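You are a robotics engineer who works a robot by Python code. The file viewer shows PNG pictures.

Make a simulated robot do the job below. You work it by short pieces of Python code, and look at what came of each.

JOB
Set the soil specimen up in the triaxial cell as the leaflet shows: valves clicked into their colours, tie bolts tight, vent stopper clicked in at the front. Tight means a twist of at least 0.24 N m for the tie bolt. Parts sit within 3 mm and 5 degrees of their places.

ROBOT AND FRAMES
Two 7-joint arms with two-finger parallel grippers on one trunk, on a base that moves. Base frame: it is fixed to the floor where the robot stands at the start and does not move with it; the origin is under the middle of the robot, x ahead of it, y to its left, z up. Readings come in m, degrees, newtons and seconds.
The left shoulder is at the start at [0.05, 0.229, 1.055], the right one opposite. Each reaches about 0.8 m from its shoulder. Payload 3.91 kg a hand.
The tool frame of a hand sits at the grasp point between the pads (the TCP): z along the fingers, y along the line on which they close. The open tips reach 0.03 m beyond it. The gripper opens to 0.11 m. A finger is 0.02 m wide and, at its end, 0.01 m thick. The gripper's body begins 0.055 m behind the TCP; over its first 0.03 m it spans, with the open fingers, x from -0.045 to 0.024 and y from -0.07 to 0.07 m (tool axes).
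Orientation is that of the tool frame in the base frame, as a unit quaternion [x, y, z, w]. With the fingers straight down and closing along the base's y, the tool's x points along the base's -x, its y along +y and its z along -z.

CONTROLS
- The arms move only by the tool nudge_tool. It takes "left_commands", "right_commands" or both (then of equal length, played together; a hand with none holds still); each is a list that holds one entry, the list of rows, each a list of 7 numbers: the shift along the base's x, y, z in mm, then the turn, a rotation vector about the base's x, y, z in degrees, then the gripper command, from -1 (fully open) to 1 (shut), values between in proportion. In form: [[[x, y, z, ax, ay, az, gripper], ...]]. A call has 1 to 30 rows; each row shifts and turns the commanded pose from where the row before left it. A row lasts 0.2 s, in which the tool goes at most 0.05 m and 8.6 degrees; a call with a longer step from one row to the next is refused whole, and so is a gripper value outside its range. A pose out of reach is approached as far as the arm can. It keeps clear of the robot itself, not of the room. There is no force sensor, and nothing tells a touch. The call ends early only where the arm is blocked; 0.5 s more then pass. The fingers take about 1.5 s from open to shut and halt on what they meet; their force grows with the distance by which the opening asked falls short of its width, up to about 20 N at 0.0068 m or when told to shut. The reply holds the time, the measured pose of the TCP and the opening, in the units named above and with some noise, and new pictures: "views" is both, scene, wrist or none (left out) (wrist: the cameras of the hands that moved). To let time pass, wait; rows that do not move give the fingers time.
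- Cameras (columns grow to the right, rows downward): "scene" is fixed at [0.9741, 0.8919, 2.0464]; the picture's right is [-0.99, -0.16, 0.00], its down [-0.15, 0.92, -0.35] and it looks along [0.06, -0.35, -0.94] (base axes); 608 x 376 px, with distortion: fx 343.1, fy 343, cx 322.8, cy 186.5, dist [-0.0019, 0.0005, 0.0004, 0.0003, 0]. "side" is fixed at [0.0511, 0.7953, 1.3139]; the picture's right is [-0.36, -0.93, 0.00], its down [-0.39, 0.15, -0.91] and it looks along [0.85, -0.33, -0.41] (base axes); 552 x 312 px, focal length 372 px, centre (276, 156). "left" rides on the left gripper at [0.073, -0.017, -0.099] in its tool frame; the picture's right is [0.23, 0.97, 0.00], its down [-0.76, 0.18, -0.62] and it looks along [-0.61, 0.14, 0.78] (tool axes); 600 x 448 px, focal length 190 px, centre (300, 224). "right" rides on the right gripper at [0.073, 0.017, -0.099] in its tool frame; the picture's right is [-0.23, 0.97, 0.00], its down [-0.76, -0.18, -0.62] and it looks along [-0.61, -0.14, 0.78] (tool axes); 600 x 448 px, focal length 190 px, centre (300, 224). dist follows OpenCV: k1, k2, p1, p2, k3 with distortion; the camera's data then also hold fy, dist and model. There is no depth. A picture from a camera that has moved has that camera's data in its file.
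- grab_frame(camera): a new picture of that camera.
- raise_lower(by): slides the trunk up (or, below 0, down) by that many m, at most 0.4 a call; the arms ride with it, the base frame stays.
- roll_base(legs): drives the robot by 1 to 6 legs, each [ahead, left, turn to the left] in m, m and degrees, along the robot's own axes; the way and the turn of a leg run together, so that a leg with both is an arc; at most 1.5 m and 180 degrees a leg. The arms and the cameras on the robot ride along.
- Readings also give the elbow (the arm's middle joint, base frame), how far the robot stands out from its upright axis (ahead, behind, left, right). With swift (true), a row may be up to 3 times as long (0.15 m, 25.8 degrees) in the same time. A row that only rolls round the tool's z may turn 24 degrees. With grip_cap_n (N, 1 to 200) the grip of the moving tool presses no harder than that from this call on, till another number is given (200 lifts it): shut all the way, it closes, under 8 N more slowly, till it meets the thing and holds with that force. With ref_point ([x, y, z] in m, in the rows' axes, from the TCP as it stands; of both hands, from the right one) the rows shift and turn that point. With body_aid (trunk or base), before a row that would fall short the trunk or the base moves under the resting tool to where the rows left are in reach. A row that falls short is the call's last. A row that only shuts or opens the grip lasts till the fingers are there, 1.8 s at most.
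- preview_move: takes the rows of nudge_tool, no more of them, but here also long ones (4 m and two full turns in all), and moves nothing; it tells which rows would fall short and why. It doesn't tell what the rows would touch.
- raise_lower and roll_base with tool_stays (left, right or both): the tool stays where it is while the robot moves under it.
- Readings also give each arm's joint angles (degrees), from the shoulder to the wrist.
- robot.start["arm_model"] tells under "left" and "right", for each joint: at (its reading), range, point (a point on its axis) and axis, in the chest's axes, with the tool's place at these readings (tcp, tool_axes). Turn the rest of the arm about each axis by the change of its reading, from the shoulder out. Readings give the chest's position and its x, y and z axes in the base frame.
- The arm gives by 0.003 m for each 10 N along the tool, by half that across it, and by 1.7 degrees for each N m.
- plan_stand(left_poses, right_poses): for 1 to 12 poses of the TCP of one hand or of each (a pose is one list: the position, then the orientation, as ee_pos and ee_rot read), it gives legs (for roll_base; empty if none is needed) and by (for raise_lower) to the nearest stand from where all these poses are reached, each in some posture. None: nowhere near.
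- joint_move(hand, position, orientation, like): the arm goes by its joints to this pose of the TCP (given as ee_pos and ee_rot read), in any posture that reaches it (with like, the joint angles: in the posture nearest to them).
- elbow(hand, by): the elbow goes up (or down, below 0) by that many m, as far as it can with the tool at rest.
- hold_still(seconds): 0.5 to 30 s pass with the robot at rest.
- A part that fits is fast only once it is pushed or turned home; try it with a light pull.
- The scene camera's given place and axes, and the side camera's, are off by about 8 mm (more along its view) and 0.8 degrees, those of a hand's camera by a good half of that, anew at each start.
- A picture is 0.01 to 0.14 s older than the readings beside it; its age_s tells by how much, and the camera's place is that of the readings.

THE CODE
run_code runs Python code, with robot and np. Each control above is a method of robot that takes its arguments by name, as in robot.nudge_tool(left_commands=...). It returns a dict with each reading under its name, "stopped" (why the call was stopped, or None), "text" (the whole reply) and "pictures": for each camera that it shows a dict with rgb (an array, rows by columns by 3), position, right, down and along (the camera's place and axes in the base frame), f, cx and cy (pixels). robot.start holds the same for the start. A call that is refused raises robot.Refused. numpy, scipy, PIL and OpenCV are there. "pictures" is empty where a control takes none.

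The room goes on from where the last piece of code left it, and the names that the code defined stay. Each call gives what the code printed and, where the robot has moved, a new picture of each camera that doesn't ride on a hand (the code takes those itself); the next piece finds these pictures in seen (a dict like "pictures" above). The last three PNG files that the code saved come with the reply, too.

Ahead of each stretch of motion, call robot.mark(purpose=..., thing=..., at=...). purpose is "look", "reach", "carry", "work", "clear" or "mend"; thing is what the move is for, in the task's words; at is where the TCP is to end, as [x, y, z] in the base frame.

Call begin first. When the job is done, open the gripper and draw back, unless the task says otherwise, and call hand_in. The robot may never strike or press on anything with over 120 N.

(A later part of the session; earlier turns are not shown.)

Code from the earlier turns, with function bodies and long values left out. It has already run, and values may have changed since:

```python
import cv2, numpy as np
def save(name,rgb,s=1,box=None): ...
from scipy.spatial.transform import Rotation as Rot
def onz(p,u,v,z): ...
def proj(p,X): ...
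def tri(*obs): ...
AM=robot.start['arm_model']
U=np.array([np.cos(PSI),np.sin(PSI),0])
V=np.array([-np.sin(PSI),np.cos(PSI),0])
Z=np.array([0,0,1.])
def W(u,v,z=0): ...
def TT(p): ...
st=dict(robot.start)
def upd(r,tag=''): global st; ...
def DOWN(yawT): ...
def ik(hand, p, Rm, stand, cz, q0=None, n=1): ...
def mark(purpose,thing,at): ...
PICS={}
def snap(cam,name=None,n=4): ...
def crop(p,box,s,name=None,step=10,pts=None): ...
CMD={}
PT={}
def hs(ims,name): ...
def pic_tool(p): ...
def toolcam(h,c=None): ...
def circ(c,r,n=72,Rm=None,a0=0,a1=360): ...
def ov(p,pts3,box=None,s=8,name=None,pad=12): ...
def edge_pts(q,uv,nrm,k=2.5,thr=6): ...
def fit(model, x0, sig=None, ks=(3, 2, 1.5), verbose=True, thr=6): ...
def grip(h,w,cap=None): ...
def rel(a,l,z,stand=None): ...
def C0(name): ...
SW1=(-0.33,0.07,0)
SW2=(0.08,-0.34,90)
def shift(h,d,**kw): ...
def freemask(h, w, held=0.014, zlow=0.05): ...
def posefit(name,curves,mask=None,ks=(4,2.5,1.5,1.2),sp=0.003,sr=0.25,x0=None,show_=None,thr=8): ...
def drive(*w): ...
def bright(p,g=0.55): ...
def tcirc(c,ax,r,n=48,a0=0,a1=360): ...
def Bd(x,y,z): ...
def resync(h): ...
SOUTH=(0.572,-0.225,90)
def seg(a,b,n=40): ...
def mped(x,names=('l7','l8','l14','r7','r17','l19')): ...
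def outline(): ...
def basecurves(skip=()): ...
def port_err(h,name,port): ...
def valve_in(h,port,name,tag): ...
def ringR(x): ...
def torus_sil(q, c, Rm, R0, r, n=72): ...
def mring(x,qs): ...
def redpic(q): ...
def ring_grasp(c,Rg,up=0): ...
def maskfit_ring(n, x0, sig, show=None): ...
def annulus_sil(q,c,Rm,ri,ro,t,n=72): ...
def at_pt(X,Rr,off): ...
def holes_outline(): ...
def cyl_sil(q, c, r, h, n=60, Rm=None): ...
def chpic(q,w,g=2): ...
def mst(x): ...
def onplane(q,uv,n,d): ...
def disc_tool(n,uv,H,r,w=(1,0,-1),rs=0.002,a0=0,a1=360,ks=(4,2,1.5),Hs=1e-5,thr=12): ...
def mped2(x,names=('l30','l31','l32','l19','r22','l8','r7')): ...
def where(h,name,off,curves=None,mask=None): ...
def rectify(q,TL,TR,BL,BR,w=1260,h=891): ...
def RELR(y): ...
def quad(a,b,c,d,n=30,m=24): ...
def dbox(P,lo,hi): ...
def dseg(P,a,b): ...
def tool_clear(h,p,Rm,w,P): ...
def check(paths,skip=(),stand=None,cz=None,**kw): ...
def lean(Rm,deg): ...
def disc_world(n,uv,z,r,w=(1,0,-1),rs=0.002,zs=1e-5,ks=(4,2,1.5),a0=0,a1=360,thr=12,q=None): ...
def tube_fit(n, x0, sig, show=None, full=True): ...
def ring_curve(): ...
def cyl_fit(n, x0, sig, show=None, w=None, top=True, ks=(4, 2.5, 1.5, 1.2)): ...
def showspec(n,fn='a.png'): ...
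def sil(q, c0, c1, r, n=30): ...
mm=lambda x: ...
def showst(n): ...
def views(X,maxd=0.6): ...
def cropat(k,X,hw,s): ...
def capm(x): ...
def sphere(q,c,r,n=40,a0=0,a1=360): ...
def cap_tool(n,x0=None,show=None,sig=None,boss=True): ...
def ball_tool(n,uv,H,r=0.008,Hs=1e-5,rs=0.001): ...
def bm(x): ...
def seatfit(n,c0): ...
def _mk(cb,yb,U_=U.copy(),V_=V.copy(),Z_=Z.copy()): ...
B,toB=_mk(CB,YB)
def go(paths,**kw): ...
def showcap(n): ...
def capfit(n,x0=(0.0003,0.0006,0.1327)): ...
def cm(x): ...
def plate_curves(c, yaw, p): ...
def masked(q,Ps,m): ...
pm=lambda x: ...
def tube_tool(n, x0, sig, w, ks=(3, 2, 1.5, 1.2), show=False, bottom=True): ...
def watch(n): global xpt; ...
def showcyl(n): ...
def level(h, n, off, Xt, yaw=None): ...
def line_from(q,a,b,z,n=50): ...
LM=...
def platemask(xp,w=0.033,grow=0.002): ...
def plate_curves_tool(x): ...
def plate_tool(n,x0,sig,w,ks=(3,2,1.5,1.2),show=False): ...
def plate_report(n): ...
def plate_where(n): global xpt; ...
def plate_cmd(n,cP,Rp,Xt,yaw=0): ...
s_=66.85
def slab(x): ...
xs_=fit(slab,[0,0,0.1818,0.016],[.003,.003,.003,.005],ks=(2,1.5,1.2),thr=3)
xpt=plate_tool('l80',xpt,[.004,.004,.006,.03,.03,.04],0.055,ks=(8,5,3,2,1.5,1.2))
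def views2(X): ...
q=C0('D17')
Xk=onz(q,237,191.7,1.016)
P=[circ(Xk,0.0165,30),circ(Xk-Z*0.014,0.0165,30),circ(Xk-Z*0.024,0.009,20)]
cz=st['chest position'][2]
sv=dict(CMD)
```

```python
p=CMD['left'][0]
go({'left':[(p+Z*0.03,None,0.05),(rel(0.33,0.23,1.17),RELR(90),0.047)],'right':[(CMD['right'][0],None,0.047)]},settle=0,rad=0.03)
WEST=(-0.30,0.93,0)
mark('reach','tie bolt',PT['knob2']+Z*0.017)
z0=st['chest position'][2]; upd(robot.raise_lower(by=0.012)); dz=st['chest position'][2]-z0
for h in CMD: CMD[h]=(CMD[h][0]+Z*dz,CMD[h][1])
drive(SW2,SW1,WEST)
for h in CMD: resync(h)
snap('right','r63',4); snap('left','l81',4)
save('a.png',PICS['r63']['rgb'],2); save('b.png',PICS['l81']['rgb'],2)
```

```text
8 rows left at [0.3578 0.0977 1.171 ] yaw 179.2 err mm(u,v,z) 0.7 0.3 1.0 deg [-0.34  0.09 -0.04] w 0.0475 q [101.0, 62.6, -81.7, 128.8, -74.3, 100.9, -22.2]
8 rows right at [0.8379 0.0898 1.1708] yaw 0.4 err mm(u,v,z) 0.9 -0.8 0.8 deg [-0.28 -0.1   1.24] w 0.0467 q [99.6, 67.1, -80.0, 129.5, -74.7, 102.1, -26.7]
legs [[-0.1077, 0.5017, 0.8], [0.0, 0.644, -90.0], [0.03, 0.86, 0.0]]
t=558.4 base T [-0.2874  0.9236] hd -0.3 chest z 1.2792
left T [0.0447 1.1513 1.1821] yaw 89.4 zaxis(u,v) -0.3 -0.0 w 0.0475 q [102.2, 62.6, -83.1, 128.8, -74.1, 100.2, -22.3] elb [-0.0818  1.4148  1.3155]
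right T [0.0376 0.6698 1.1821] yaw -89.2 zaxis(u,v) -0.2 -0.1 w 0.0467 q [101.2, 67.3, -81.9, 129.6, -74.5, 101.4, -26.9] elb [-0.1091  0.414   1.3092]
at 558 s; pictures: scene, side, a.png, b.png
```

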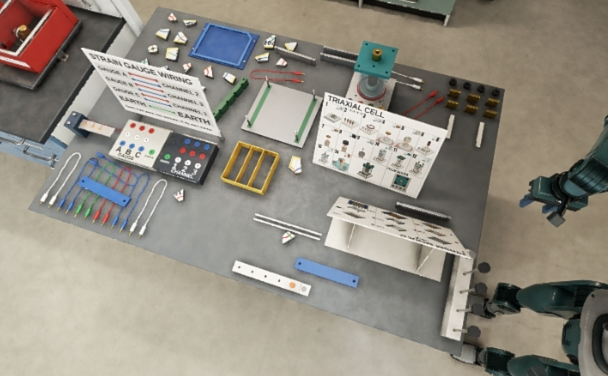

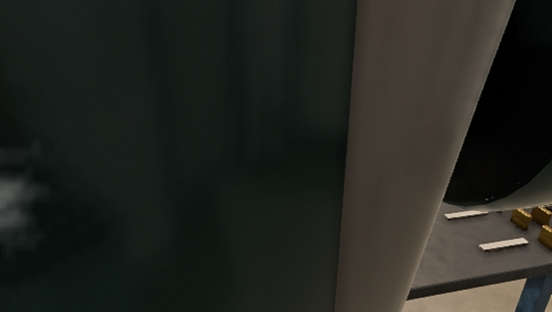

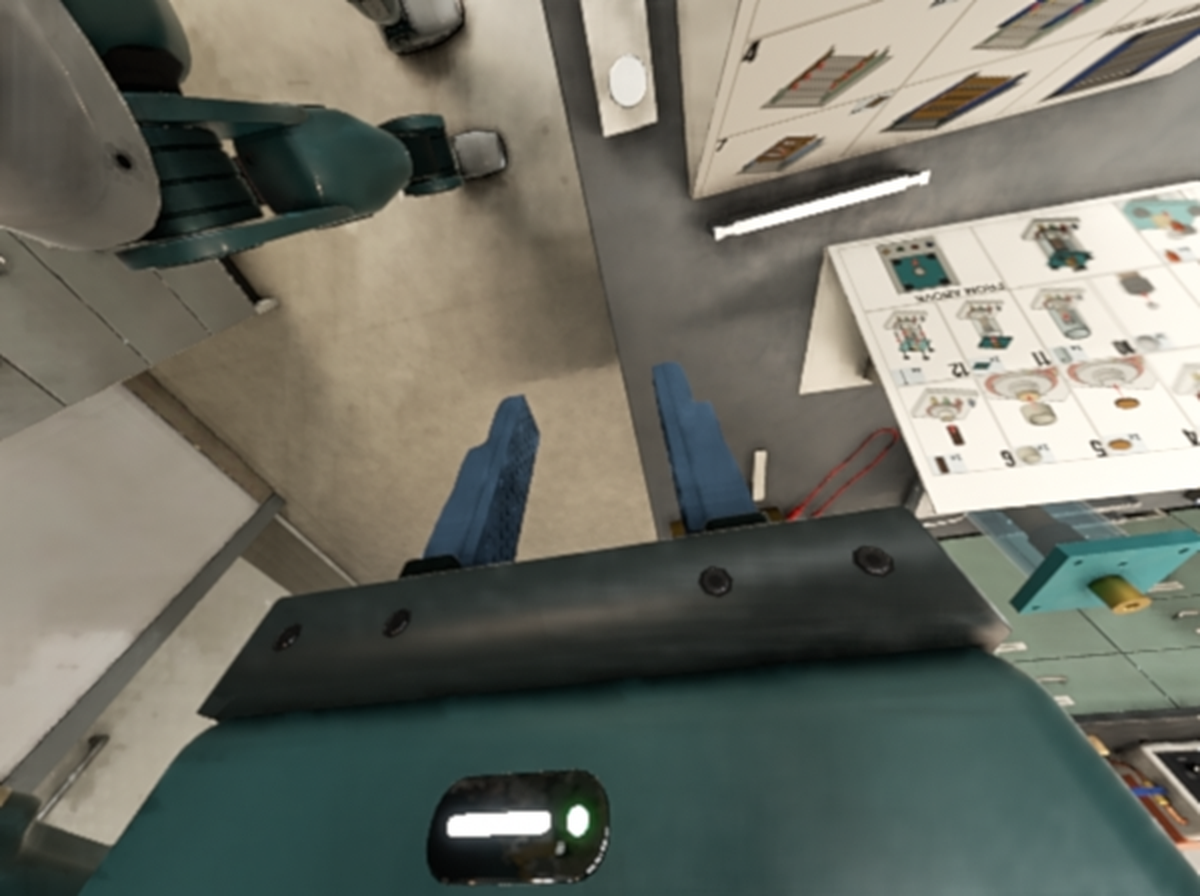

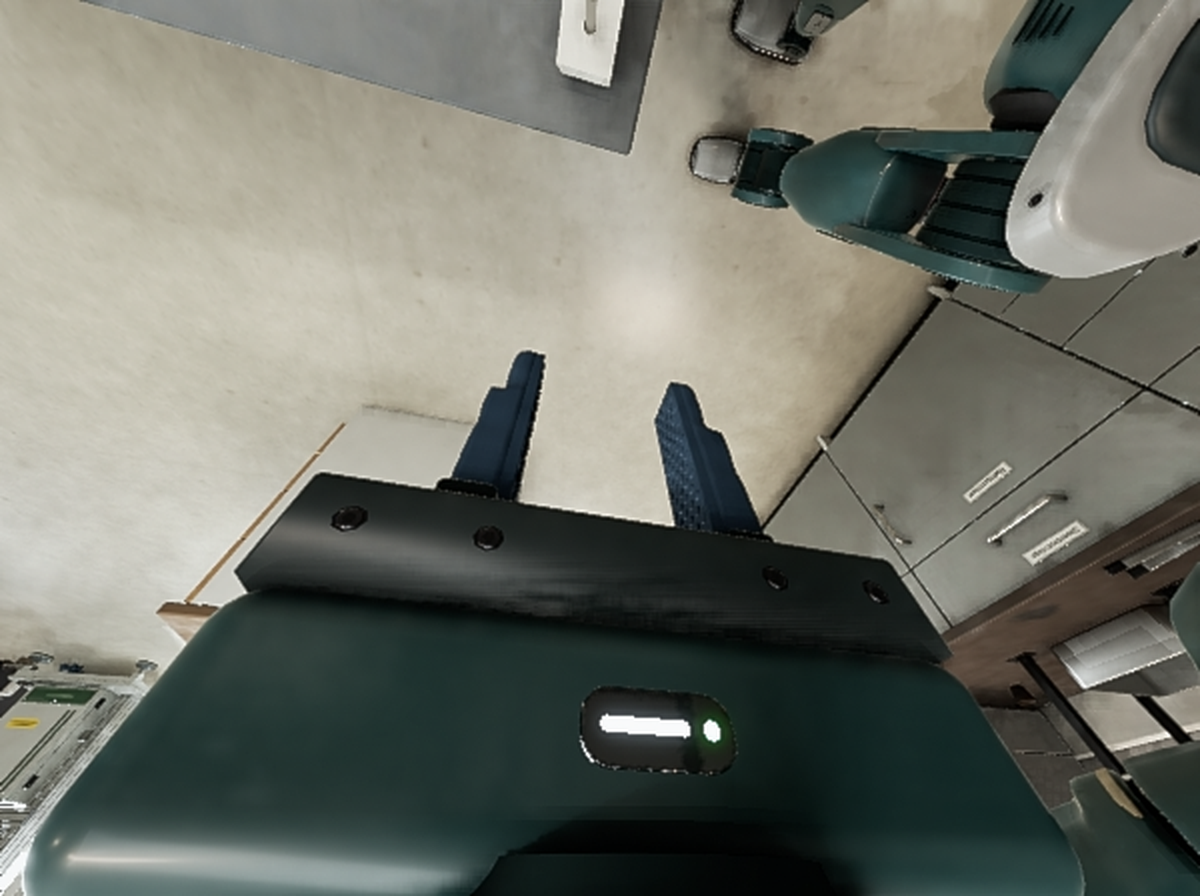

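```python
K2=W(0.0826,0.8912,1.016)
path={'right':[(K2+Z*0.10-U*0.01-V*0.02,DOWN(-90),0.047),(K2+Z*0.05,DOWN(-90),0.047)]}; check(path,skip=('knob2',))
go(path,v=0.038,rad=0.03)
snap('right','r64',6); save('a.png',bright(PICS['r64'],0.7)['rgb'],2); crop(bright(PICS['r64'],0.5),(255,130,345,225),10,'b.png');
```

```text
right ik err 0 end q [ 90.  23. -94. 111. -92.  86.  -1.] elbow [0.055 0.593 1.276] [((np.float64(0.038), 1.0), ('leaf2', 'finger')), ((np.float64(0.041), 2.0), ('knob1', 'finger')), ((np.float64(0.041), 2.0), ('knob3', 'finger')), ((np.float64(0.059), 2.0), ('leaf2', 'body'))]
9 rows right at [0.0815 0.8899 1.066 ] yaw -88.8 err mm(u,v,z) -1.1 -1.3 -0.0 deg [-0.14  0.26  1.21] w 0.0467 q [88.9, 22.5, -93.3, 110.8, -92.0, 87.0, -3.1]
at 561 s; pictures: scene, side, a.png, b.png
```

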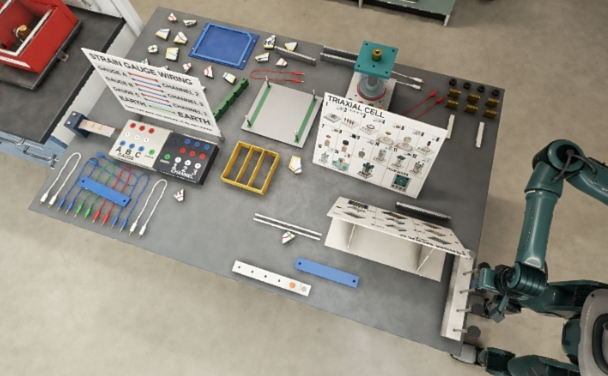

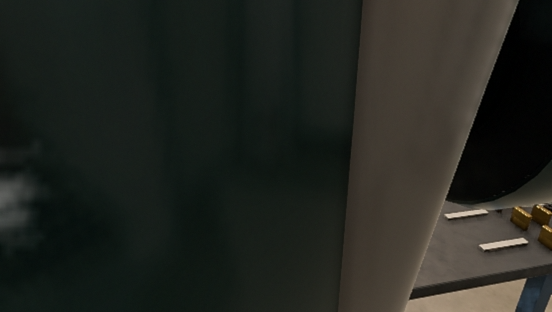

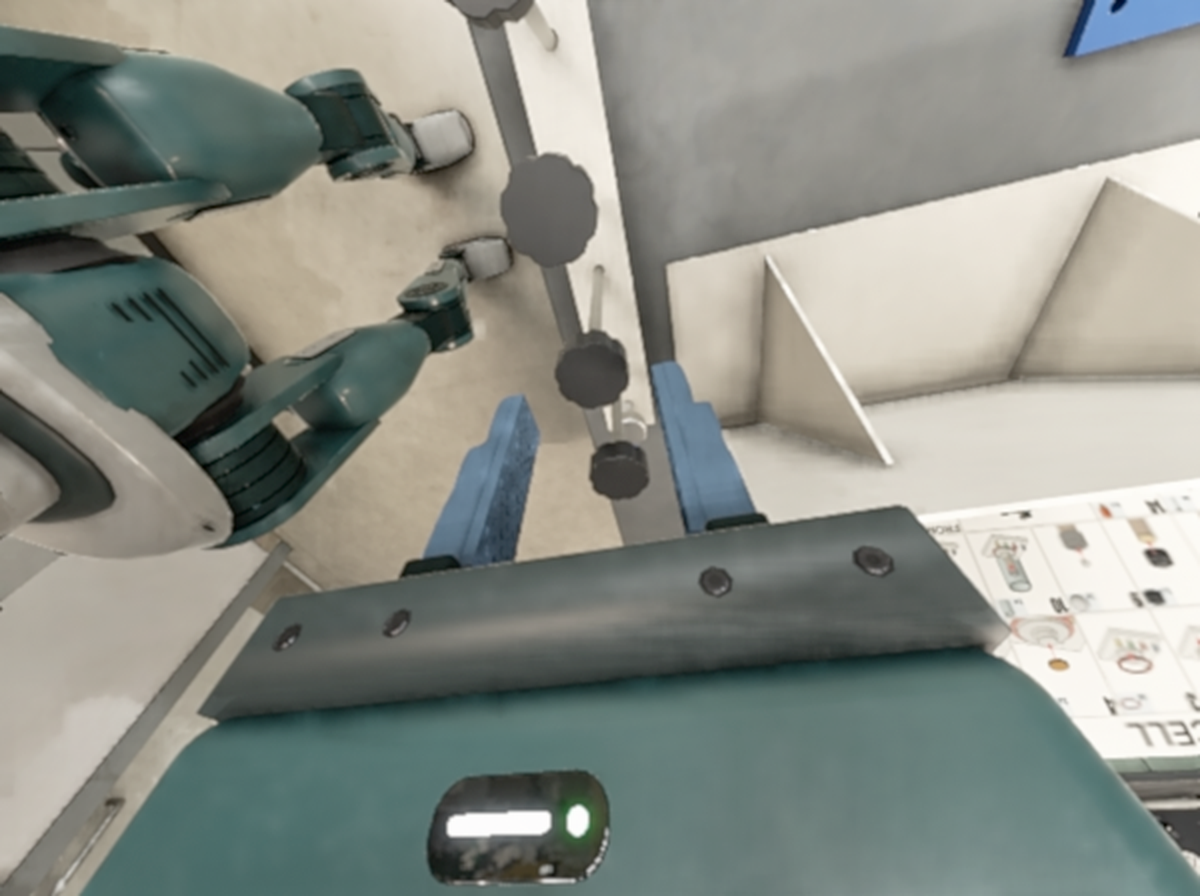

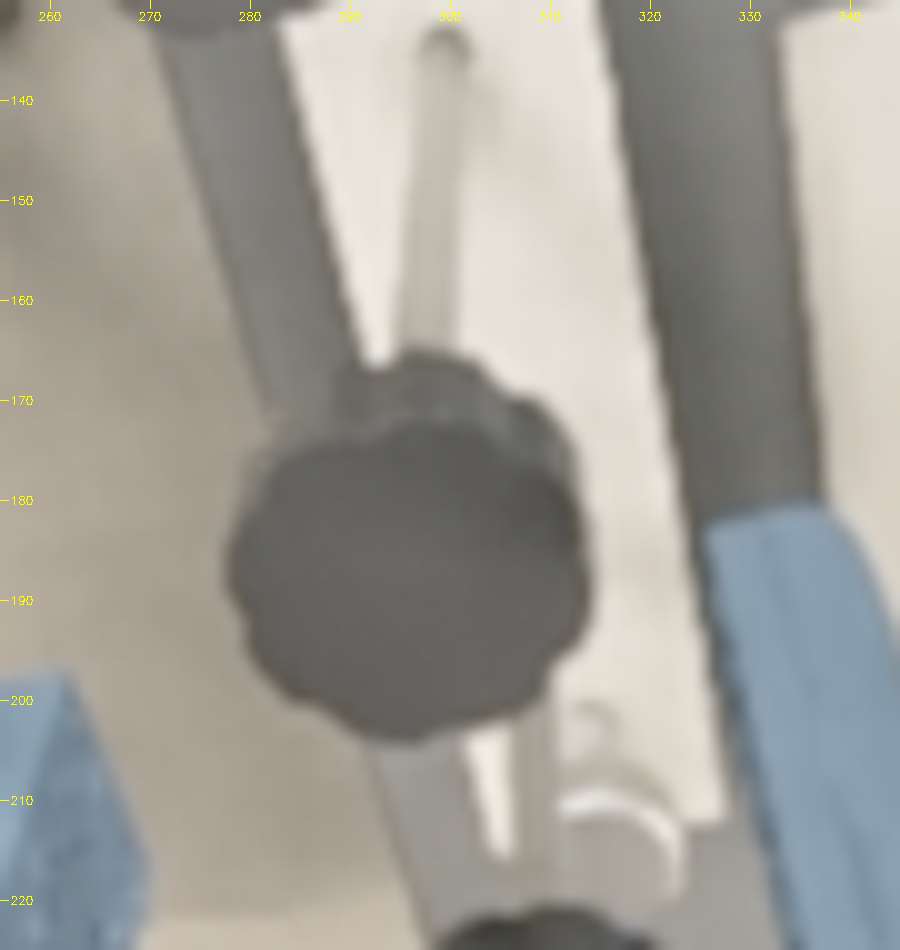

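```python
def lobed(c,R_,rho,ph,ax=(0,0,1),n=96,a0=0,a1=360):
    a=np.radians(np.linspace(a0,a1,n,endpoint=(a1-a0<360))); d=(a-ph+np.pi/8)%(np.pi/4)-np.pi/8; e=R_-rho
    r=e*np.cos(d)+np.sqrt(np.maximum(rho**2-(e*np.sin(d))**2,1e-9))
    ax=np.asarray(ax,float); e1=np.array([1.,0,0])-ax*ax[0]; e1/=np.linalg.norm(e1); e2=np.cross(ax,e1)
    return np.asarray(c)+r[:,None]*(np.cos(a)[:,None]*e1+np.sin(a)[:,None]*e2)
q=toolcam('right'); q['rgb']=PICS['r64']['rgb']; q=bright(q,0.6); H=0.05
res=[]
c3=onz(q,274.5,104.5,H); c2=onz(q,296,188,H); c1=onz(q,309.5,237,H); print((np.array([c1,c2,c3])*1e3).round(2))
def best_phase(model,x0,sig,ip,**kw):
    out=[]
    for ph in np.radians([0,11,22,33]):
        x_=np.array(x0,float); x_[ip]=ph; x_=fit(model,x_,sig,verbose=False,**kw); e=[]
        for p_,P in model(x_):
            uv=proj(p_,P); tg=np.gradient(uv,axis=0); tg/=np.linalg.norm(tg,axis=1,keepdims=True); n_=np.stack([tg[:,1],-tg[:,0]],1); off,ok=edge_pts(p_,uv,n_,1.5,3); e.append(np.where(ok,np.minimum(np.abs(off),1),1))
        out.append((np.mean(np.concatenate(e)),x_))
    out.sort(key=lambda t:t[0]); print('scores',[(round(s,3),round(np.degrees(x_[ip])%45,1)) for s,x_ in out]); return out[0][1]
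m3=lambda x:[(q,lobed([x[0],x[1],H],x[2],x[3],x[4]))]
x3_=best_phase(m3,[c3[0],c3[1],0.016,0.008,0],[.003,.003,.002,.004,.3],4,ks=(2.5,1.5,1.2),thr=3); print((x3_[:4]*1e3).round(2),np.degrees(x3_[4])%45)
KR,KRHO=x3_[2],x3_[3]
m2=lambda x:[(q,lobed([x[0],x[1],H],KR,KRHO,x[2]))]
x2_=best_phase(m2,[c2[0],c2[1],0],[.003,.003,.3],2,ks=(2.5,1.5,1.2),thr=3); print((x2_[:2]*1e3).round(2),np.degrees(x2_[2])%45)
for z_ in(0.205,0.21,0.215): print('foot',(onz(q,299.3,135.3,z_)*1e3).round(1))
hs([ov(q,[P for _,P in m3(x3_)],None,10),ov(q,[P for _,P in m2(x2_)]+[lobed([x2_[0],x2_[1],H+0.012],KR,KRHO,x2_[2],n=30,a0=-60,a1=80),tcirc([x2_[0],x2_[1],H+0.021],[0,0,1],0.009,12,-40,60)],None,10)],'a.png')
```

```text
[[-56.63  -0.69  50.  ]
 [  0.63  -0.39  50.  ]
 [ 61.87   0.87  50.  ]]
scores [(np.float64(0.428), np.float64(23.1)), (np.float64(0.43), np.float64(23.3)), (np.float64(0.449), np.float64(22.9)), (np.float64(0.496), np.float64(2.7))]
[60.33  0.46 15.93  8.28] 23.071234134836814
scores [(np.float64(0.381), np.float64(23.3)), (np.float64(0.381), np.float64(23.1)), (np.float64(0.387), np.float64(23.0)), (np.float64(0.562), np.float64(2.5))]
[ 0.12 -0.34] 23.29326726348519
foot [  4.1   2.9 205. ]
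foot [  2.9   2.6 210. ]
foot [  1.7   2.3 215. ]
at 561 s; pictures: a.png
```

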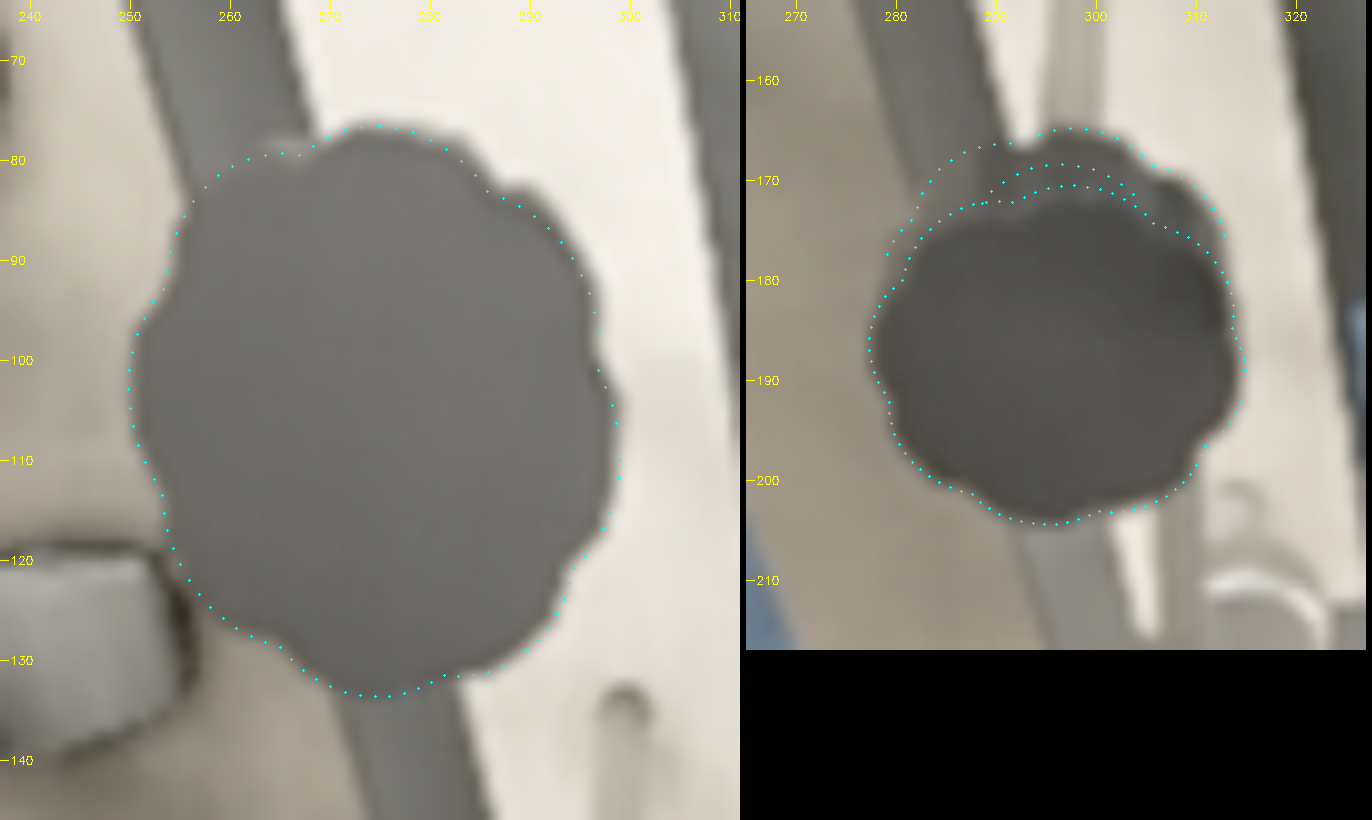

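```python
q42=C0('r42'); Pb=onz(q42,491,200,0.8); zs=np.linspace(0.83,0.88,101); e=[np.linalg.norm(proj(q42,[Pb[0],Pb[1],z_])-[543.5,235.3]) for z_ in zs]; print(TT(Pb),zs[np.argmin(e)],min(e))
print([ (TT(a).round(4),b) for a,b in [tri((q42,543.5,235.3),(C0('r63'),328.3,61),(C0('r64'),327.3,212))]])
q64=C0('r64'); print('foot2',[TT(onz(q64,299.3,135.3,z_)).round(4) for z_ in(0.856,0.86)],'knob2',TT(onz(q64,*proj(toolcam('right'),[0.00012,-0.00034,0.05]),1.016)).round(4))
print('foot4',[TT(onz(q64,276,21,z_)).round(4) for z_ in(0.856,0.86)],TT(tri((q64,276,21),(C0('l81'),295,14.5))[0]))
hs([crop(bright(q42,0.8),(470,180,590,320),6),crop(C0('l81'),(270,0,330,60),8),crop(C0('r63'),(280,0,340,80),8)],'a.png')
```

```text
[0.1048 0.7491 0.8   ] 0.8574999999999999 0.4302785681865663
[(array([0.1058, 0.7482, 0.8585]), [array([ 3.4, -0.3]), array([-0.2, -0.1]), array([-0.4, -0.7])])]
foot2 [array([0.083 , 0.8923, 0.856 ]), array([0.0833, 0.8933, 0.86  ])] knob2 [0.0809 0.8899 1.016 ]
foot4 [array([0.0833, 1.0127, 0.856 ]), array([0.0835, 1.012 , 0.86  ])] [0.0836 1.0128 0.8558]
at 561 s; pictures: a.png
```

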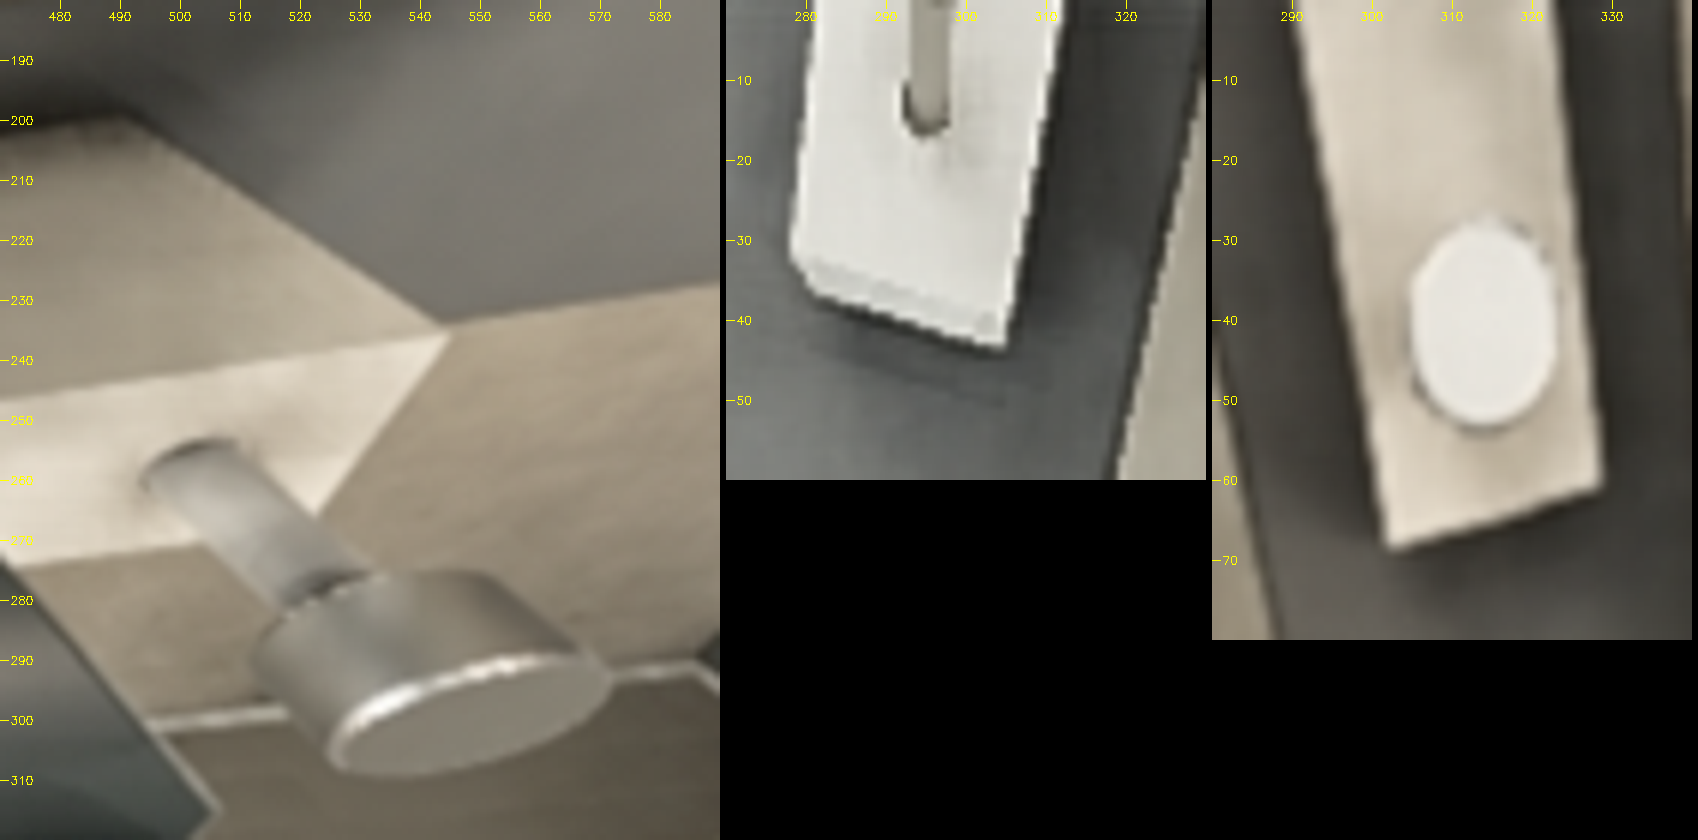

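```python
pr,Rr0=pic_tool(PICS['r64']); kn=pr+Rr0.apply([0.0001,0.0012,0.05])
Rw=lean(Rr0,0.9); pt=kn-Rw.apply([0,0,0.014])
p=CMD['right'][0]+(pt-pr); Rr=Rw*Rr0.inv()*CMD['right'][1]*Rot.from_rotvec([0,0,np.radians(0.8)])
go({'right':[(p,Rr)]},v=0.015)
snap('right','r65',4)
def knob_tool(n,x0,Hs=1e-5,show=False,scan=False,ks=(2.5,1.5,1.2),w=None):
    # x: top centre (tool), lobe phase
    h=PICS[n]['cam']; q=toolcam(h); q['rgb']=PICS[n]['rgb']; q=bright(q,0.6); mk=freemask(h,PICS[n]['w'] if w is None else w,0); s=-13 if h=='left' else 13
    cur=lambda x:[lobed(x[:3],0.0156,KRHO,x[3],n=50,a0=s+80,a1=s+280),lobed(x[:3]+np.array([0,0,0.0115]),0.0156,KRHO,x[3],n=36,a0=s-70,a1=s+70),lobed(x[:3],0.0150,KRHO,x[3],n=30,a0=s-60,a1=s+60)]
    oks=masked(q,cur(np.array(x0)),mk); mm=lambda x:[(q,P[o]) for P,o in zip(cur(x),oks) if o.sum()>5]
    x=best_phase(mm,x0,[.003,.003,Hs,.3],3,ks=ks,thr=3) if scan else fit(mm,x0,[.003,.003,Hs,.3],ks=ks,thr=3,verbose=False)
    print(n,'knob',(x[:3]*1e3).round(2),'phase %.1f'%(np.degrees(x[3])%45))
    return (x,ov(q,[P for _,P in mm(x)],None,8,pad=20)) if show else x
xk,i1=knob_tool('r65',[0,-0.0015,0.014,np.radians(22.5)],Hs=0.003,show=True)
if abs(xk[0])<0.003 and abs(xk[1])<0.004 and 0.010<xk[2]<0.018:
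    grip('right',0.0,cap=200); snap('right','r66',4); xk,i2=knob_tool('r66',xk*[1,0,1,1],Hs=0.003,show=True); hs([i1,i2],'a.png')
else: hs([i1],'a.png')
```

```text
4 rows right at [0.0843 0.8905 1.0307] yaw -89.8 err mm(u,v,z) 0.7 -0.5 0.8 deg [-0.03  0.1   0.99] w 0.0467 q [85.2, 22.9, -95.9, 109.9, -96.7, 83.3, -2.9]
r65 knob [ 1.68 -2.57 12.79] phase 22.5
grip right at [0.0842 0.8904 1.0306] yaw -89.8 err mm(u,v,z) 0.5 -0.6 0.6 deg [-0.02  0.08  0.99] w 0.0311 q [85.2, 23.0, -95.9, 109.9, -96.7, 83.3, -2.9]
r66 knob [ 1.95  0.26 12.26] phase 22.6
at 563 s; pictures: scene, side, a.png
```

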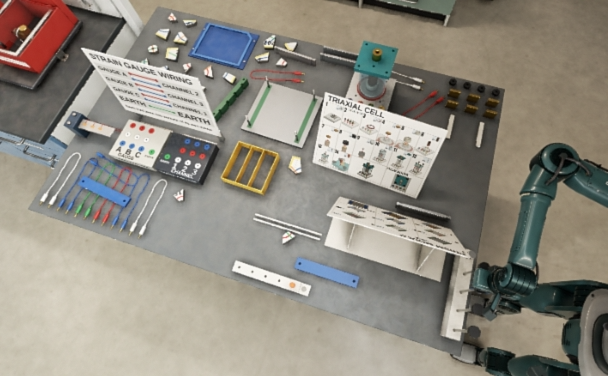

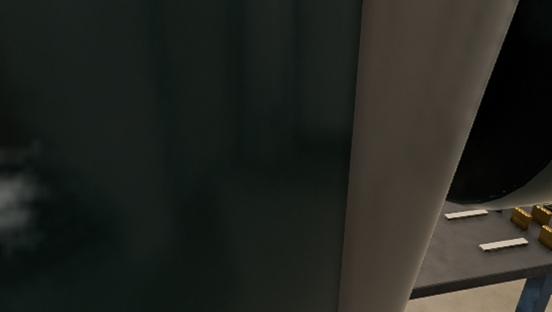

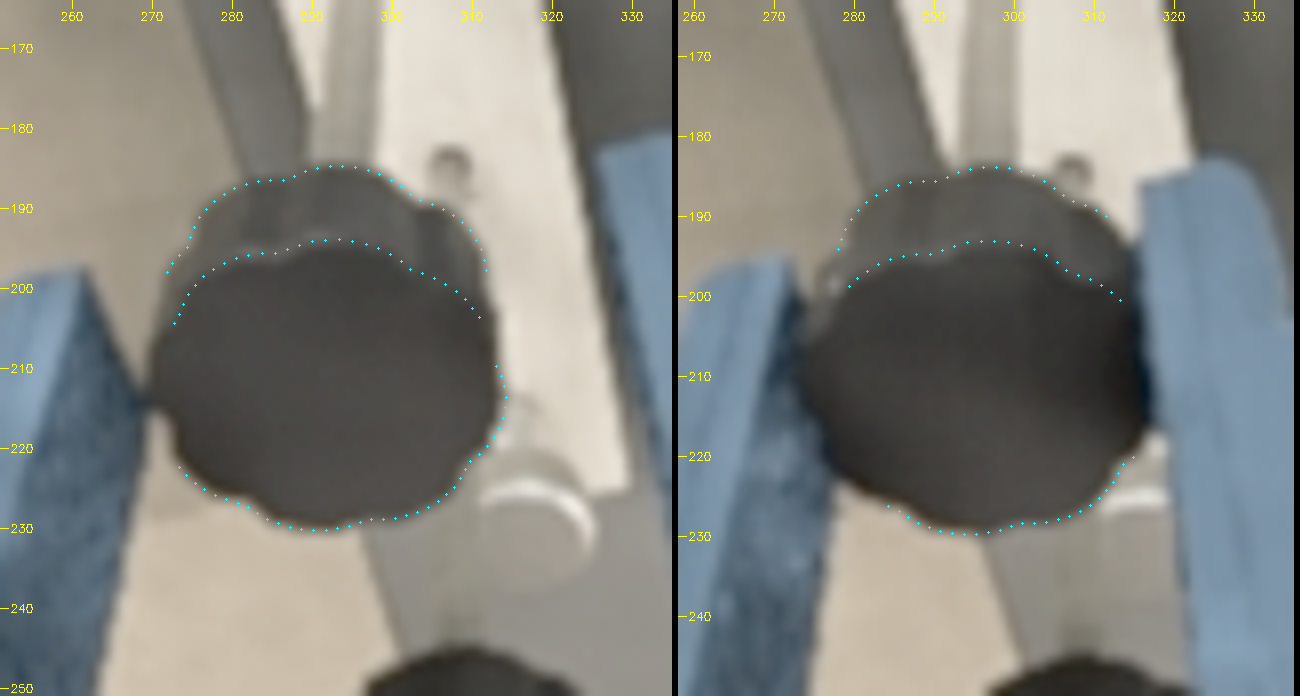

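```python
p=CMD['right'][0]; K4=W(0.0815,1.0105,1.016)
mark('carry','tie bolt',B(52,52,220))
go({'right':[(p+Z*0.075-V*0.0008,)]},v=0.02,settle=0,quiet=True)
snap('right','r67',4)
pathR={'right':[(W(0.035,0.88,1.16),DOWN(-90)),(rel(0.33,-0.25,1.26),RELR(-90))]}
pathL={'left':[(K4+Z*0.09-U*0.005+V*0.015,DOWN(90),0.047),(K4+Z*0.05,DOWN(90),0.047)]}
go({**pathR,**pathL},v=0.036,delay={'left':5},rad=0.03)
snap('right','r68',5); snap('left','l82',5)
hs([crop(PICS['r67'],(265,100,335,240),6),crop(PICS['r68'],(265,100,335,240),6),crop(bright(PICS['l82'],0.6),(265,100,335,240),6)],'a.png')
```

```text
12 rows right at [0.041  0.6707 1.2598] yaw -89.0 err mm(u,v,z) -0.3 -1.0 -0.2 deg [0.09 0.16 1.29] w 0.0311 q [109.6, 62.8, -76.8, 122.1, -64.7, 110.3, -26.3]
12 rows left at [0.0814 1.0099 1.0659] yaw 89.5 err mm(u,v,z) -0.1 -0.6 -0.1 deg [ 0.03  0.28 -0.53] w 0.0475 q [88.6, 33.9, -93.0, 117.5, -92.5, 87.3, -6.6]
at 567 s; pictures: scene, side, a.png
```

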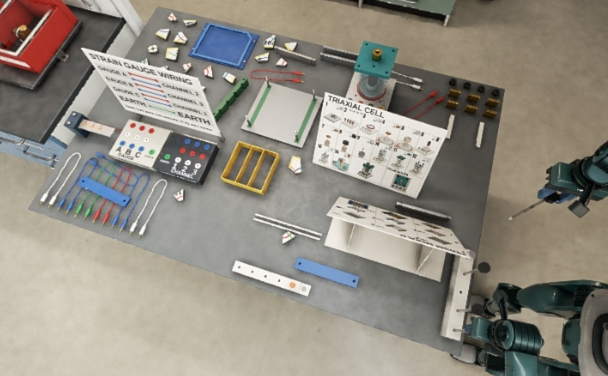

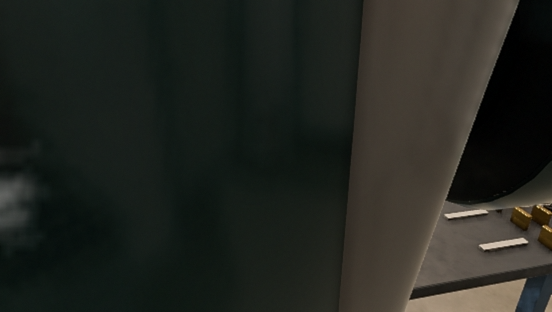

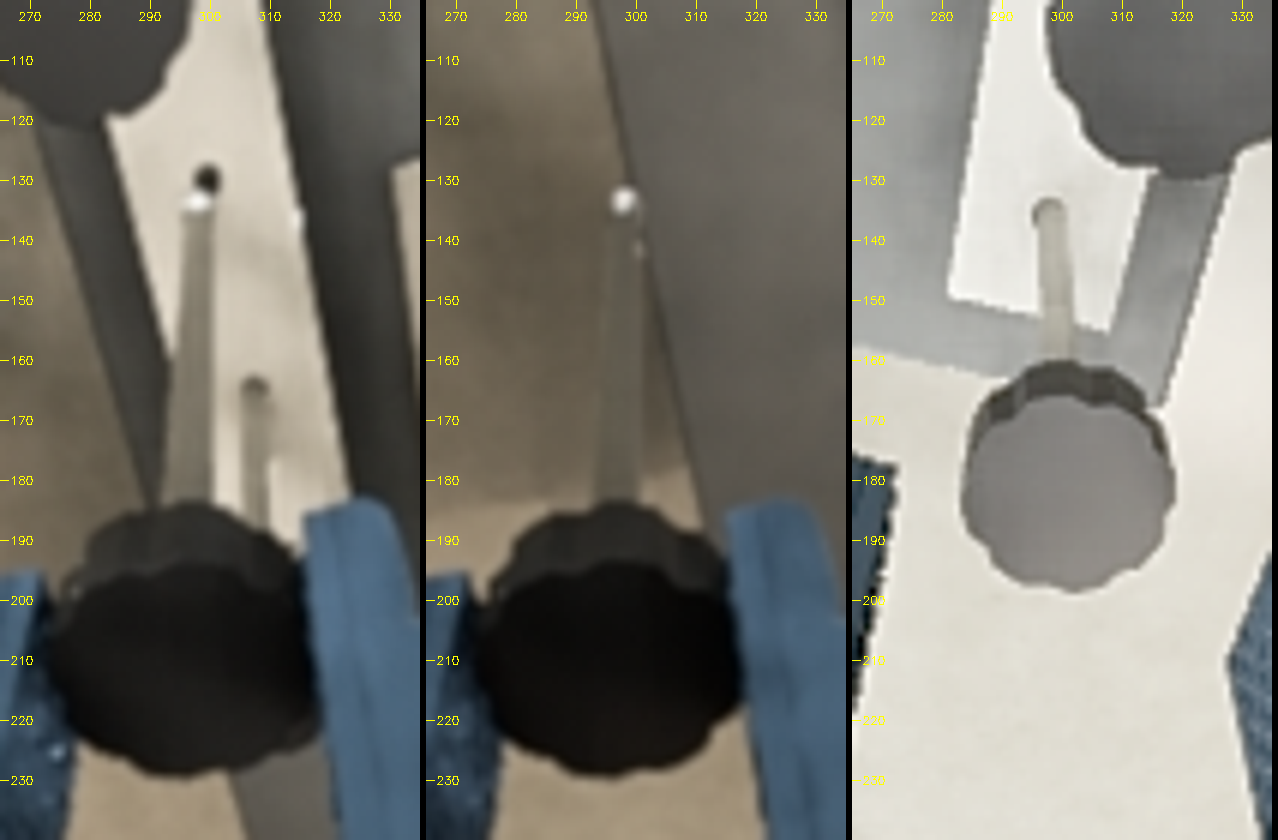

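```python
q=toolcam('left'); q['rgb']=PICS['l82']['rgb']; q=bright(q,0.7)
c4=onz(q,301,182,0.05); c3=onz(q,322,101,0.05); print(c4*1e3,c3*1e3)
def m43(x):
    c4=np.array(x[:3]); c3=c4+np.array([np.sqrt(0.06**2-x[3]**2),x[3],0])
    return [(q,lobed(c4,x[4],x[5],x[6])),(q,lobed(c3,x[4],x[5],x[7],n=60,a0=80,a1=280)),(q,lobed(c4+[0,0,x[8]],x[9],x[5],x[6],n=40,a0=-13-65,a1=-13+65))]
x43=fit(m43,[*c4,0,0.0156,0.008,np.radians(22.5),np.radians(22.5),0.012,0.016],[.003,.003,.004,.004,.001,.003,.2,.2,.002,.0005],ks=(2.5,1.5,1.2),thr=3); print((x43*1e3).round(2),np.degrees(x43[6:8]))
print('foot',[(onz(q,298,135.8,z_)*1e3).round(1) for z_ in(x43[2]+0.1585,)])
ov(q,[P for _,P in m43(x43)],None,7,'a.png');
```

```text
[ 0.9613 -0.6737 50.    ] [62.2468 -0.9019 50.    ]
fit n [90, 59, 40] rms 0.56 sd [ 0.08  0.05  0.22  0.07  0.04  0.23  9.22 10.08  0.53  0.16]
[ -0.04  -0.5   49.46  -0.76  15.86   7.79 367.01 372.35  13.71  15.68] [21.0283 21.3338]
foot [array([ -2. ,  -3.8, 208. ])]
at 567 s; pictures: a.png
```

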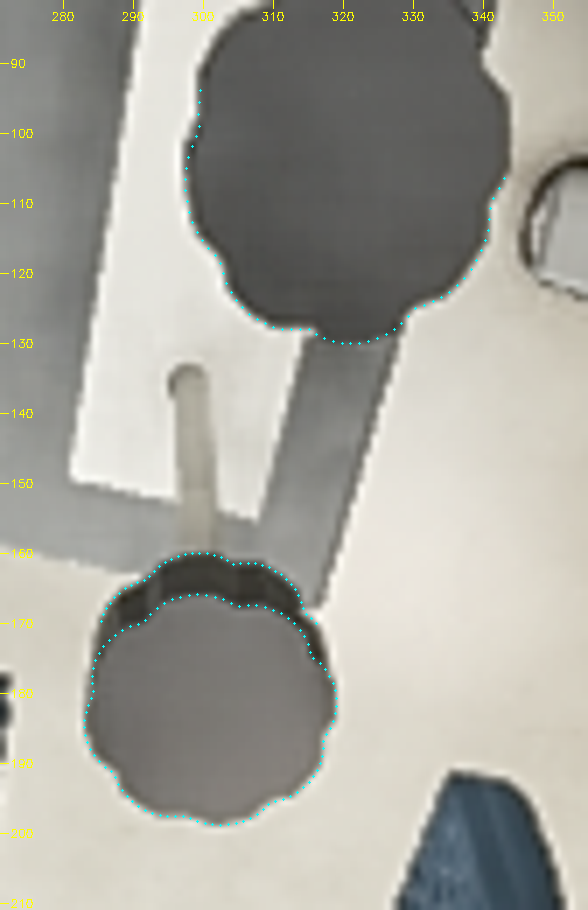

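```python
KRHO=0.0079
def knob_tool(n,x0,Hs=1e-5,show=False,scan=False,ks=(2.5,1.5,1.2),w=None):
    h=PICS[n]['cam']; q=toolcam(h); q['rgb']=PICS[n]['rgb']; q=bright(q,0.6); mk=freemask(h,PICS[n]['w'] if w is None else w,0); s=-13 if h=='left' else 13
    cur=lambda x:[lobed(x[:3],0.0159,KRHO,x[3],n=50,a0=s+80,a1=s+280),lobed(x[:3]+np.array([0,0,0.013]),0.0158,KRHO,x[3],n=36,a0=s-70,a1=s+70),lobed(x[:3],0.0157,KRHO,x[3],n=30,a0=s-60,a1=s+60)]
    oks=masked(q,cur(np.array(x0)),mk); mm=lambda x:[(q,P[o]) for P,o in zip(cur(x),oks) if o.sum()>5]
    x=best_phase(mm,x0,[.003,.003,Hs,.3],3,ks=ks,thr=3) if scan else fit(mm,x0,[.003,.003,Hs,.3],ks=ks,thr=3,verbose=False)
    print(n,'knob',(x[:3]*1e3).round(2),'phase %.1f'%(np.degrees(x[3])%45))
    return (x,ov(q,[P for _,P in mm(x)],None,8,pad=20)) if show else x
pl,Rl0=pic_tool(PICS['l82']); kn=pl+Rl0.apply([0.0,-0.0025,0.0495])
Rw=lean(Rl0,-0.7); pt=kn-Rw.apply([0,0,0.014])
mark('reach','tie bolt',pt)
p=CMD['left'][0]+(pt-pl); Rl=Rw*Rl0.inv()*CMD['left'][1]*Rot.from_rotvec([0,0,np.radians(-1.2)])
go({'left':[(p,Rl)]},v=0.015)
snap('left','l83',4)
xkL,i1=knob_tool('l83',[0,0.002,0.014,np.radians(22.5)],Hs=0.003,show=True)
if abs(xkL[0])<0.003 and abs(xkL[1])<0.004 and 0.010<xkL[2]<0.018:
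    grip('left',0.0,cap=200); snap('left','l84',4); xkL,i2=knob_tool('l84',xkL*[1,0,1,1],Hs=0.003,show=True); hs([i1,i2],'a.png')
else: hs([i1],'a.png')
xkR=knob_tool('r68',xk,Hs=0.003); xkR=knob_tool('r67',xk,Hs=0.003)
```

```text
4 rows left at [0.0842 1.0091 1.0314] yaw 90.8 err mm(u,v,z) 0.4 -1.2 0.9 deg [-0.02  0.07 -0.35] w 0.0475 q [84.7, 32.9, -96.6, 115.7, -98.2, 84.2, -5.3]
l83 knob [-0.77  2.97 15.29] phase 23.0
grip left at [0.084  1.0101 1.0333] yaw 90.9 err mm(u,v,z) 0.2 -0.2 2.8 deg [ 0.13  0.02 -0.33] w 0.0313 q [84.9, 32.9, -96.4, 115.6, -97.9, 84.4, -5.3]
l84 knob [-0.87  0.19 17.34] phase 23.0
r68 knob [-0.99 -0.48 16.42] phase 22.8
r67 knob [-0.46 -0.34 15.47] phase 22.2
at 570 s; pictures: scene, side, a.png
```

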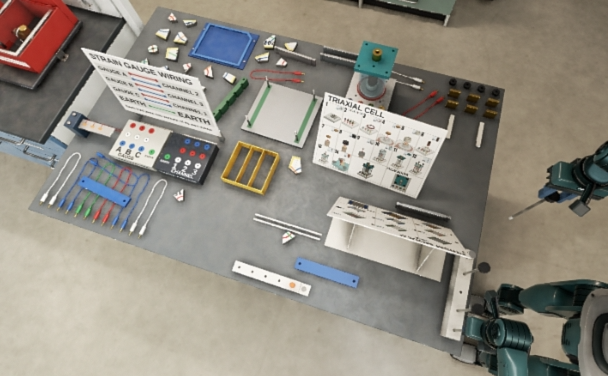

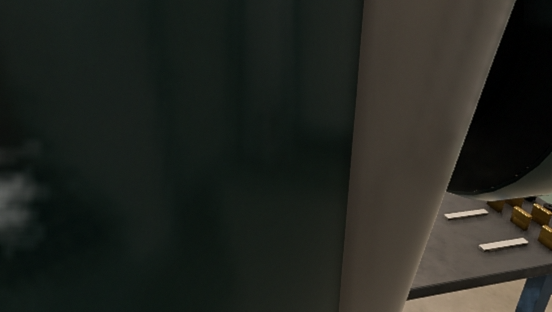

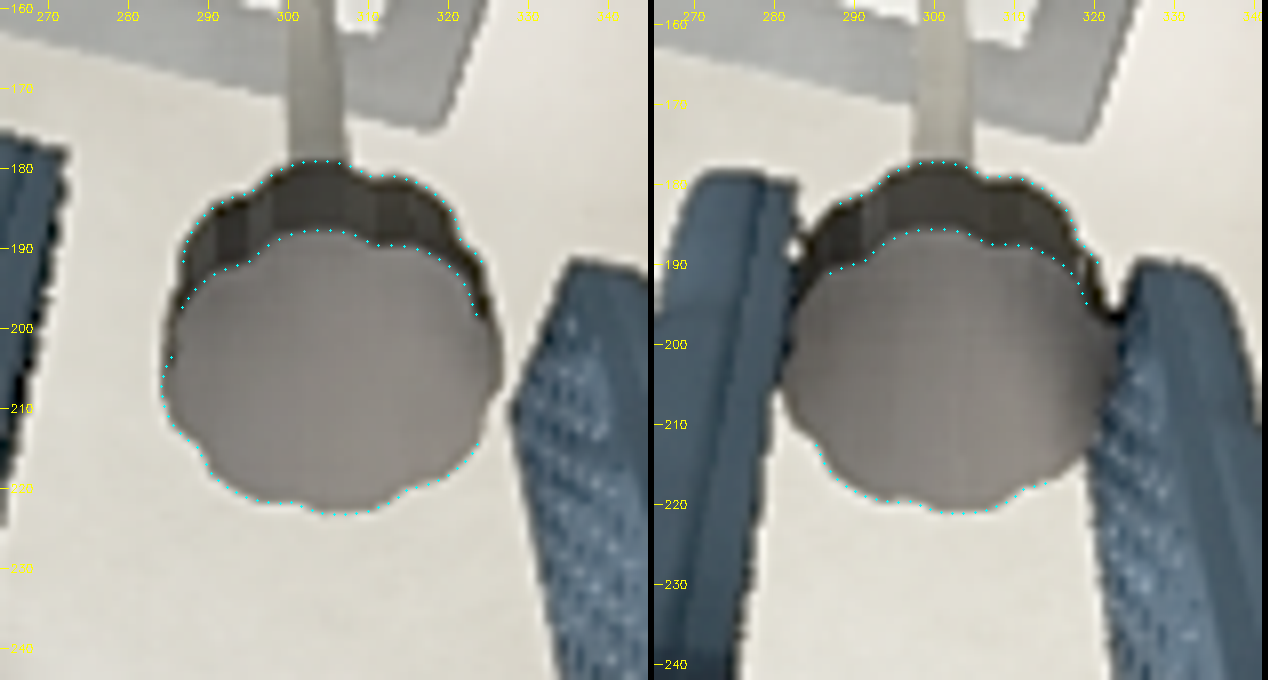

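```python
p=CMD['left'][0]
mark('carry','tie bolt',B(-52,-52,220))
go({'left':[(p+Z*0.075+V*0.0008,),(W(0.05,1.03,1.17),DOWN(90)),(rel(0.33,0.25,1.26),RELR(90))]},v=0.024,rad=0.015,settle=0)
snap('left','l85',4)
cz=st['chest position'][2]
for stand in [SOUTH,(0.572,-0.27,90)]:
  for h,(a,b) in(('right',(52,52)),('left',(-52,-52)),('right',(52,-52)),('left',(-52,52))):
    y0=0 if h=='right' else 180
    print(stand[1],h,(a,b),[ (r_[0].astype(int).tolist(),r_[1],r_[2]) for r_ in [ik(h,B(a,b,z_),DOWN(y0),stand,cz) for z_ in(435,222)]])
print(AM['left']['range'])
crop(PICS['l85'],(265,100,335,240),6,'a.png');
```

```text
15 rows left at [0.0439 1.1718 1.2603] yaw 89.2 err mm(u,v,z) 0.0 0.2 0.3 deg [ 0.1   0.11 -0.54] w 0.0313 q [111.3, 62.7, -78.2, 122.0, -64.1, 110.1, -25.5]
-0.225 right (52, 52) [([108, 19, -84, 83, -74, 104, -23], np.float64(0.0), np.float64(0.0)), ([87, 22, -93, 91, -93, 86, -20], np.float64(0.0), np.float64(0.0))]
-0.225 left (-52, -52) [([112, 25, -82, 106, -66, 100, -5], np.float64(0.0), np.float64(0.0)), ([86, 27, -94, 115, -95, 87, -1], np.float64(0.0), np.float64(0.0))]
-0.225 right (52, -52) [([111, 25, -81, 106, -66, 101, -5], np.float64(0.0), np.float64(0.0)), ([85, 27, -93, 115, -96, 87, -2], np.float64(0.0), np.float64(0.0))]
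-0.225 left (-52, 52) [([109, 19, -85, 83, -73, 103, -24], np.float64(0.0), np.float64(0.0)), ([88, 22, -94, 92, -92, 85, -20], np.float64(0.0), np.float64(0.0))]
-0.27 right (52, 52) [([108, 14, -85, 69, -77, 104, -32], np.float64(0.0), np.float64(0.0)), ([88, 18, -94, 79, -91, 85, -29], np.float64(0.0), np.float64(0.0))]
-0.27 left (-52, -52) [([110, 23, -83, 97, -69, 102, -13], np.float64(0.0), np.float64(0.0)), ([87, 25, -94, 106, -94, 86, -10], np.float64(0.0), np.float64(0.0))]
-0.27 right (52, -52) [([110, 23, -82, 97, -70, 103, -13], np.float64(0.0), np.float64(0.0)), ([86, 25, -93, 105, -95, 87, -10], np.float64(0.0), np.float64(0.0))]
-0.27 left (-52, 52) [([108, 14, -86, 70, -76, 104, -33], np.float64(0.0), np.float64(0.0)), ([88, 18, -95, 79, -91, 84, -29], np.float64(0.0), np.float64(0.0))]
[[-66.0, 170.0], [-23.0, 147.0], [-147.0, 147.0], [2.0, 144.0], [-164.0, 164.0], [-115.0, 115.0], [-172.0, 172.0]]
at 574 s; pictures: scene, side, a.png
```

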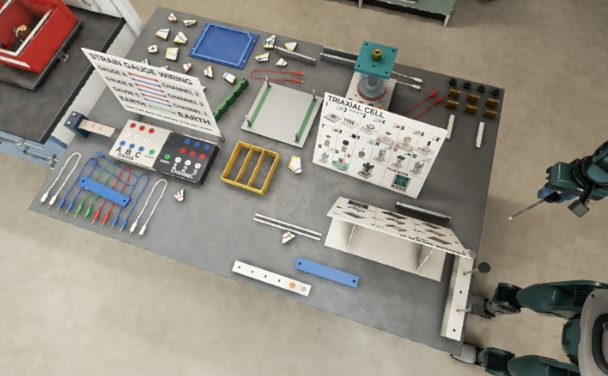

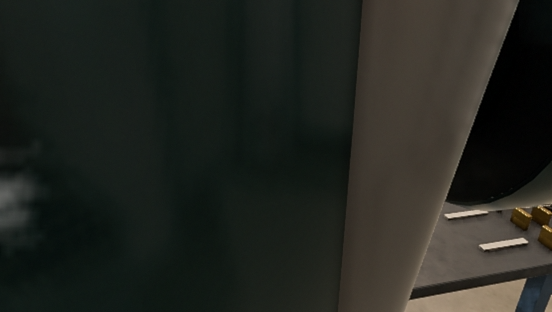

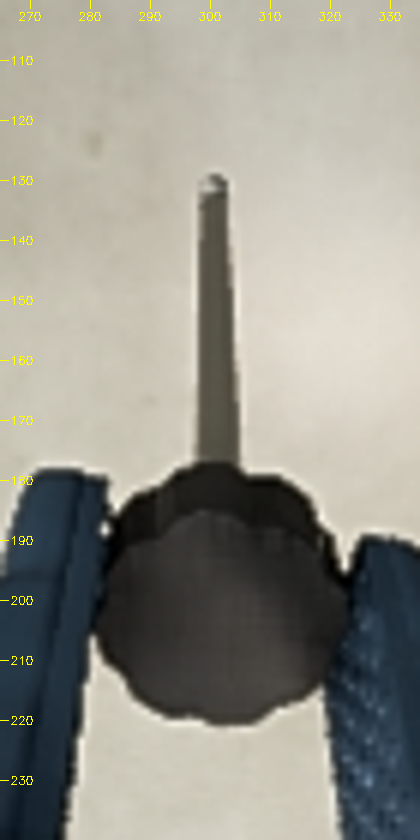

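```python
drive(SW1,SW2,SOUTH)
for h in CMD: resync(h)
snap('left','l86',5); snap('right','r69',5); snap('side','D18',8); snap('scene','S11',6)
crop(PICS['D18'],(370,0,552,150),7,'a.png'); hs([crop(bright(PICS['r69'],0.7),(265,100,335,240),6),crop(bright(PICS['l86'],0.7),(265,100,335,240),6)],'b.png')
```

```text
legs [[-0.0404, -0.8535, 0.3], [0.0, -0.644, 90.0], [0.115, -0.492, 0.0]]
t=592.0 base T [ 0.5708 -0.2373] hd 90.3 chest z 1.2794
left T [0.3192 0.097  1.2617] yaw 179.8 zaxis(u,v) -0.1 -0.1 w 0.0313 q [111.3, 62.7, -78.2, 121.9, -64.1, 110.1, -25.5] elb [ 0.0759 -0.038   1.3414]
right T [0.8207 0.1012 1.2609] yaw 1.6 zaxis(u,v) -0.1 -0.1 w 0.0311 q [109.6, 62.8, -76.7, 121.8, -64.7, 110.5, -26.5] elb [ 1.0676 -0.0307  1.3358]
at 592 s; pictures: scene, side, a.png, b.png
```

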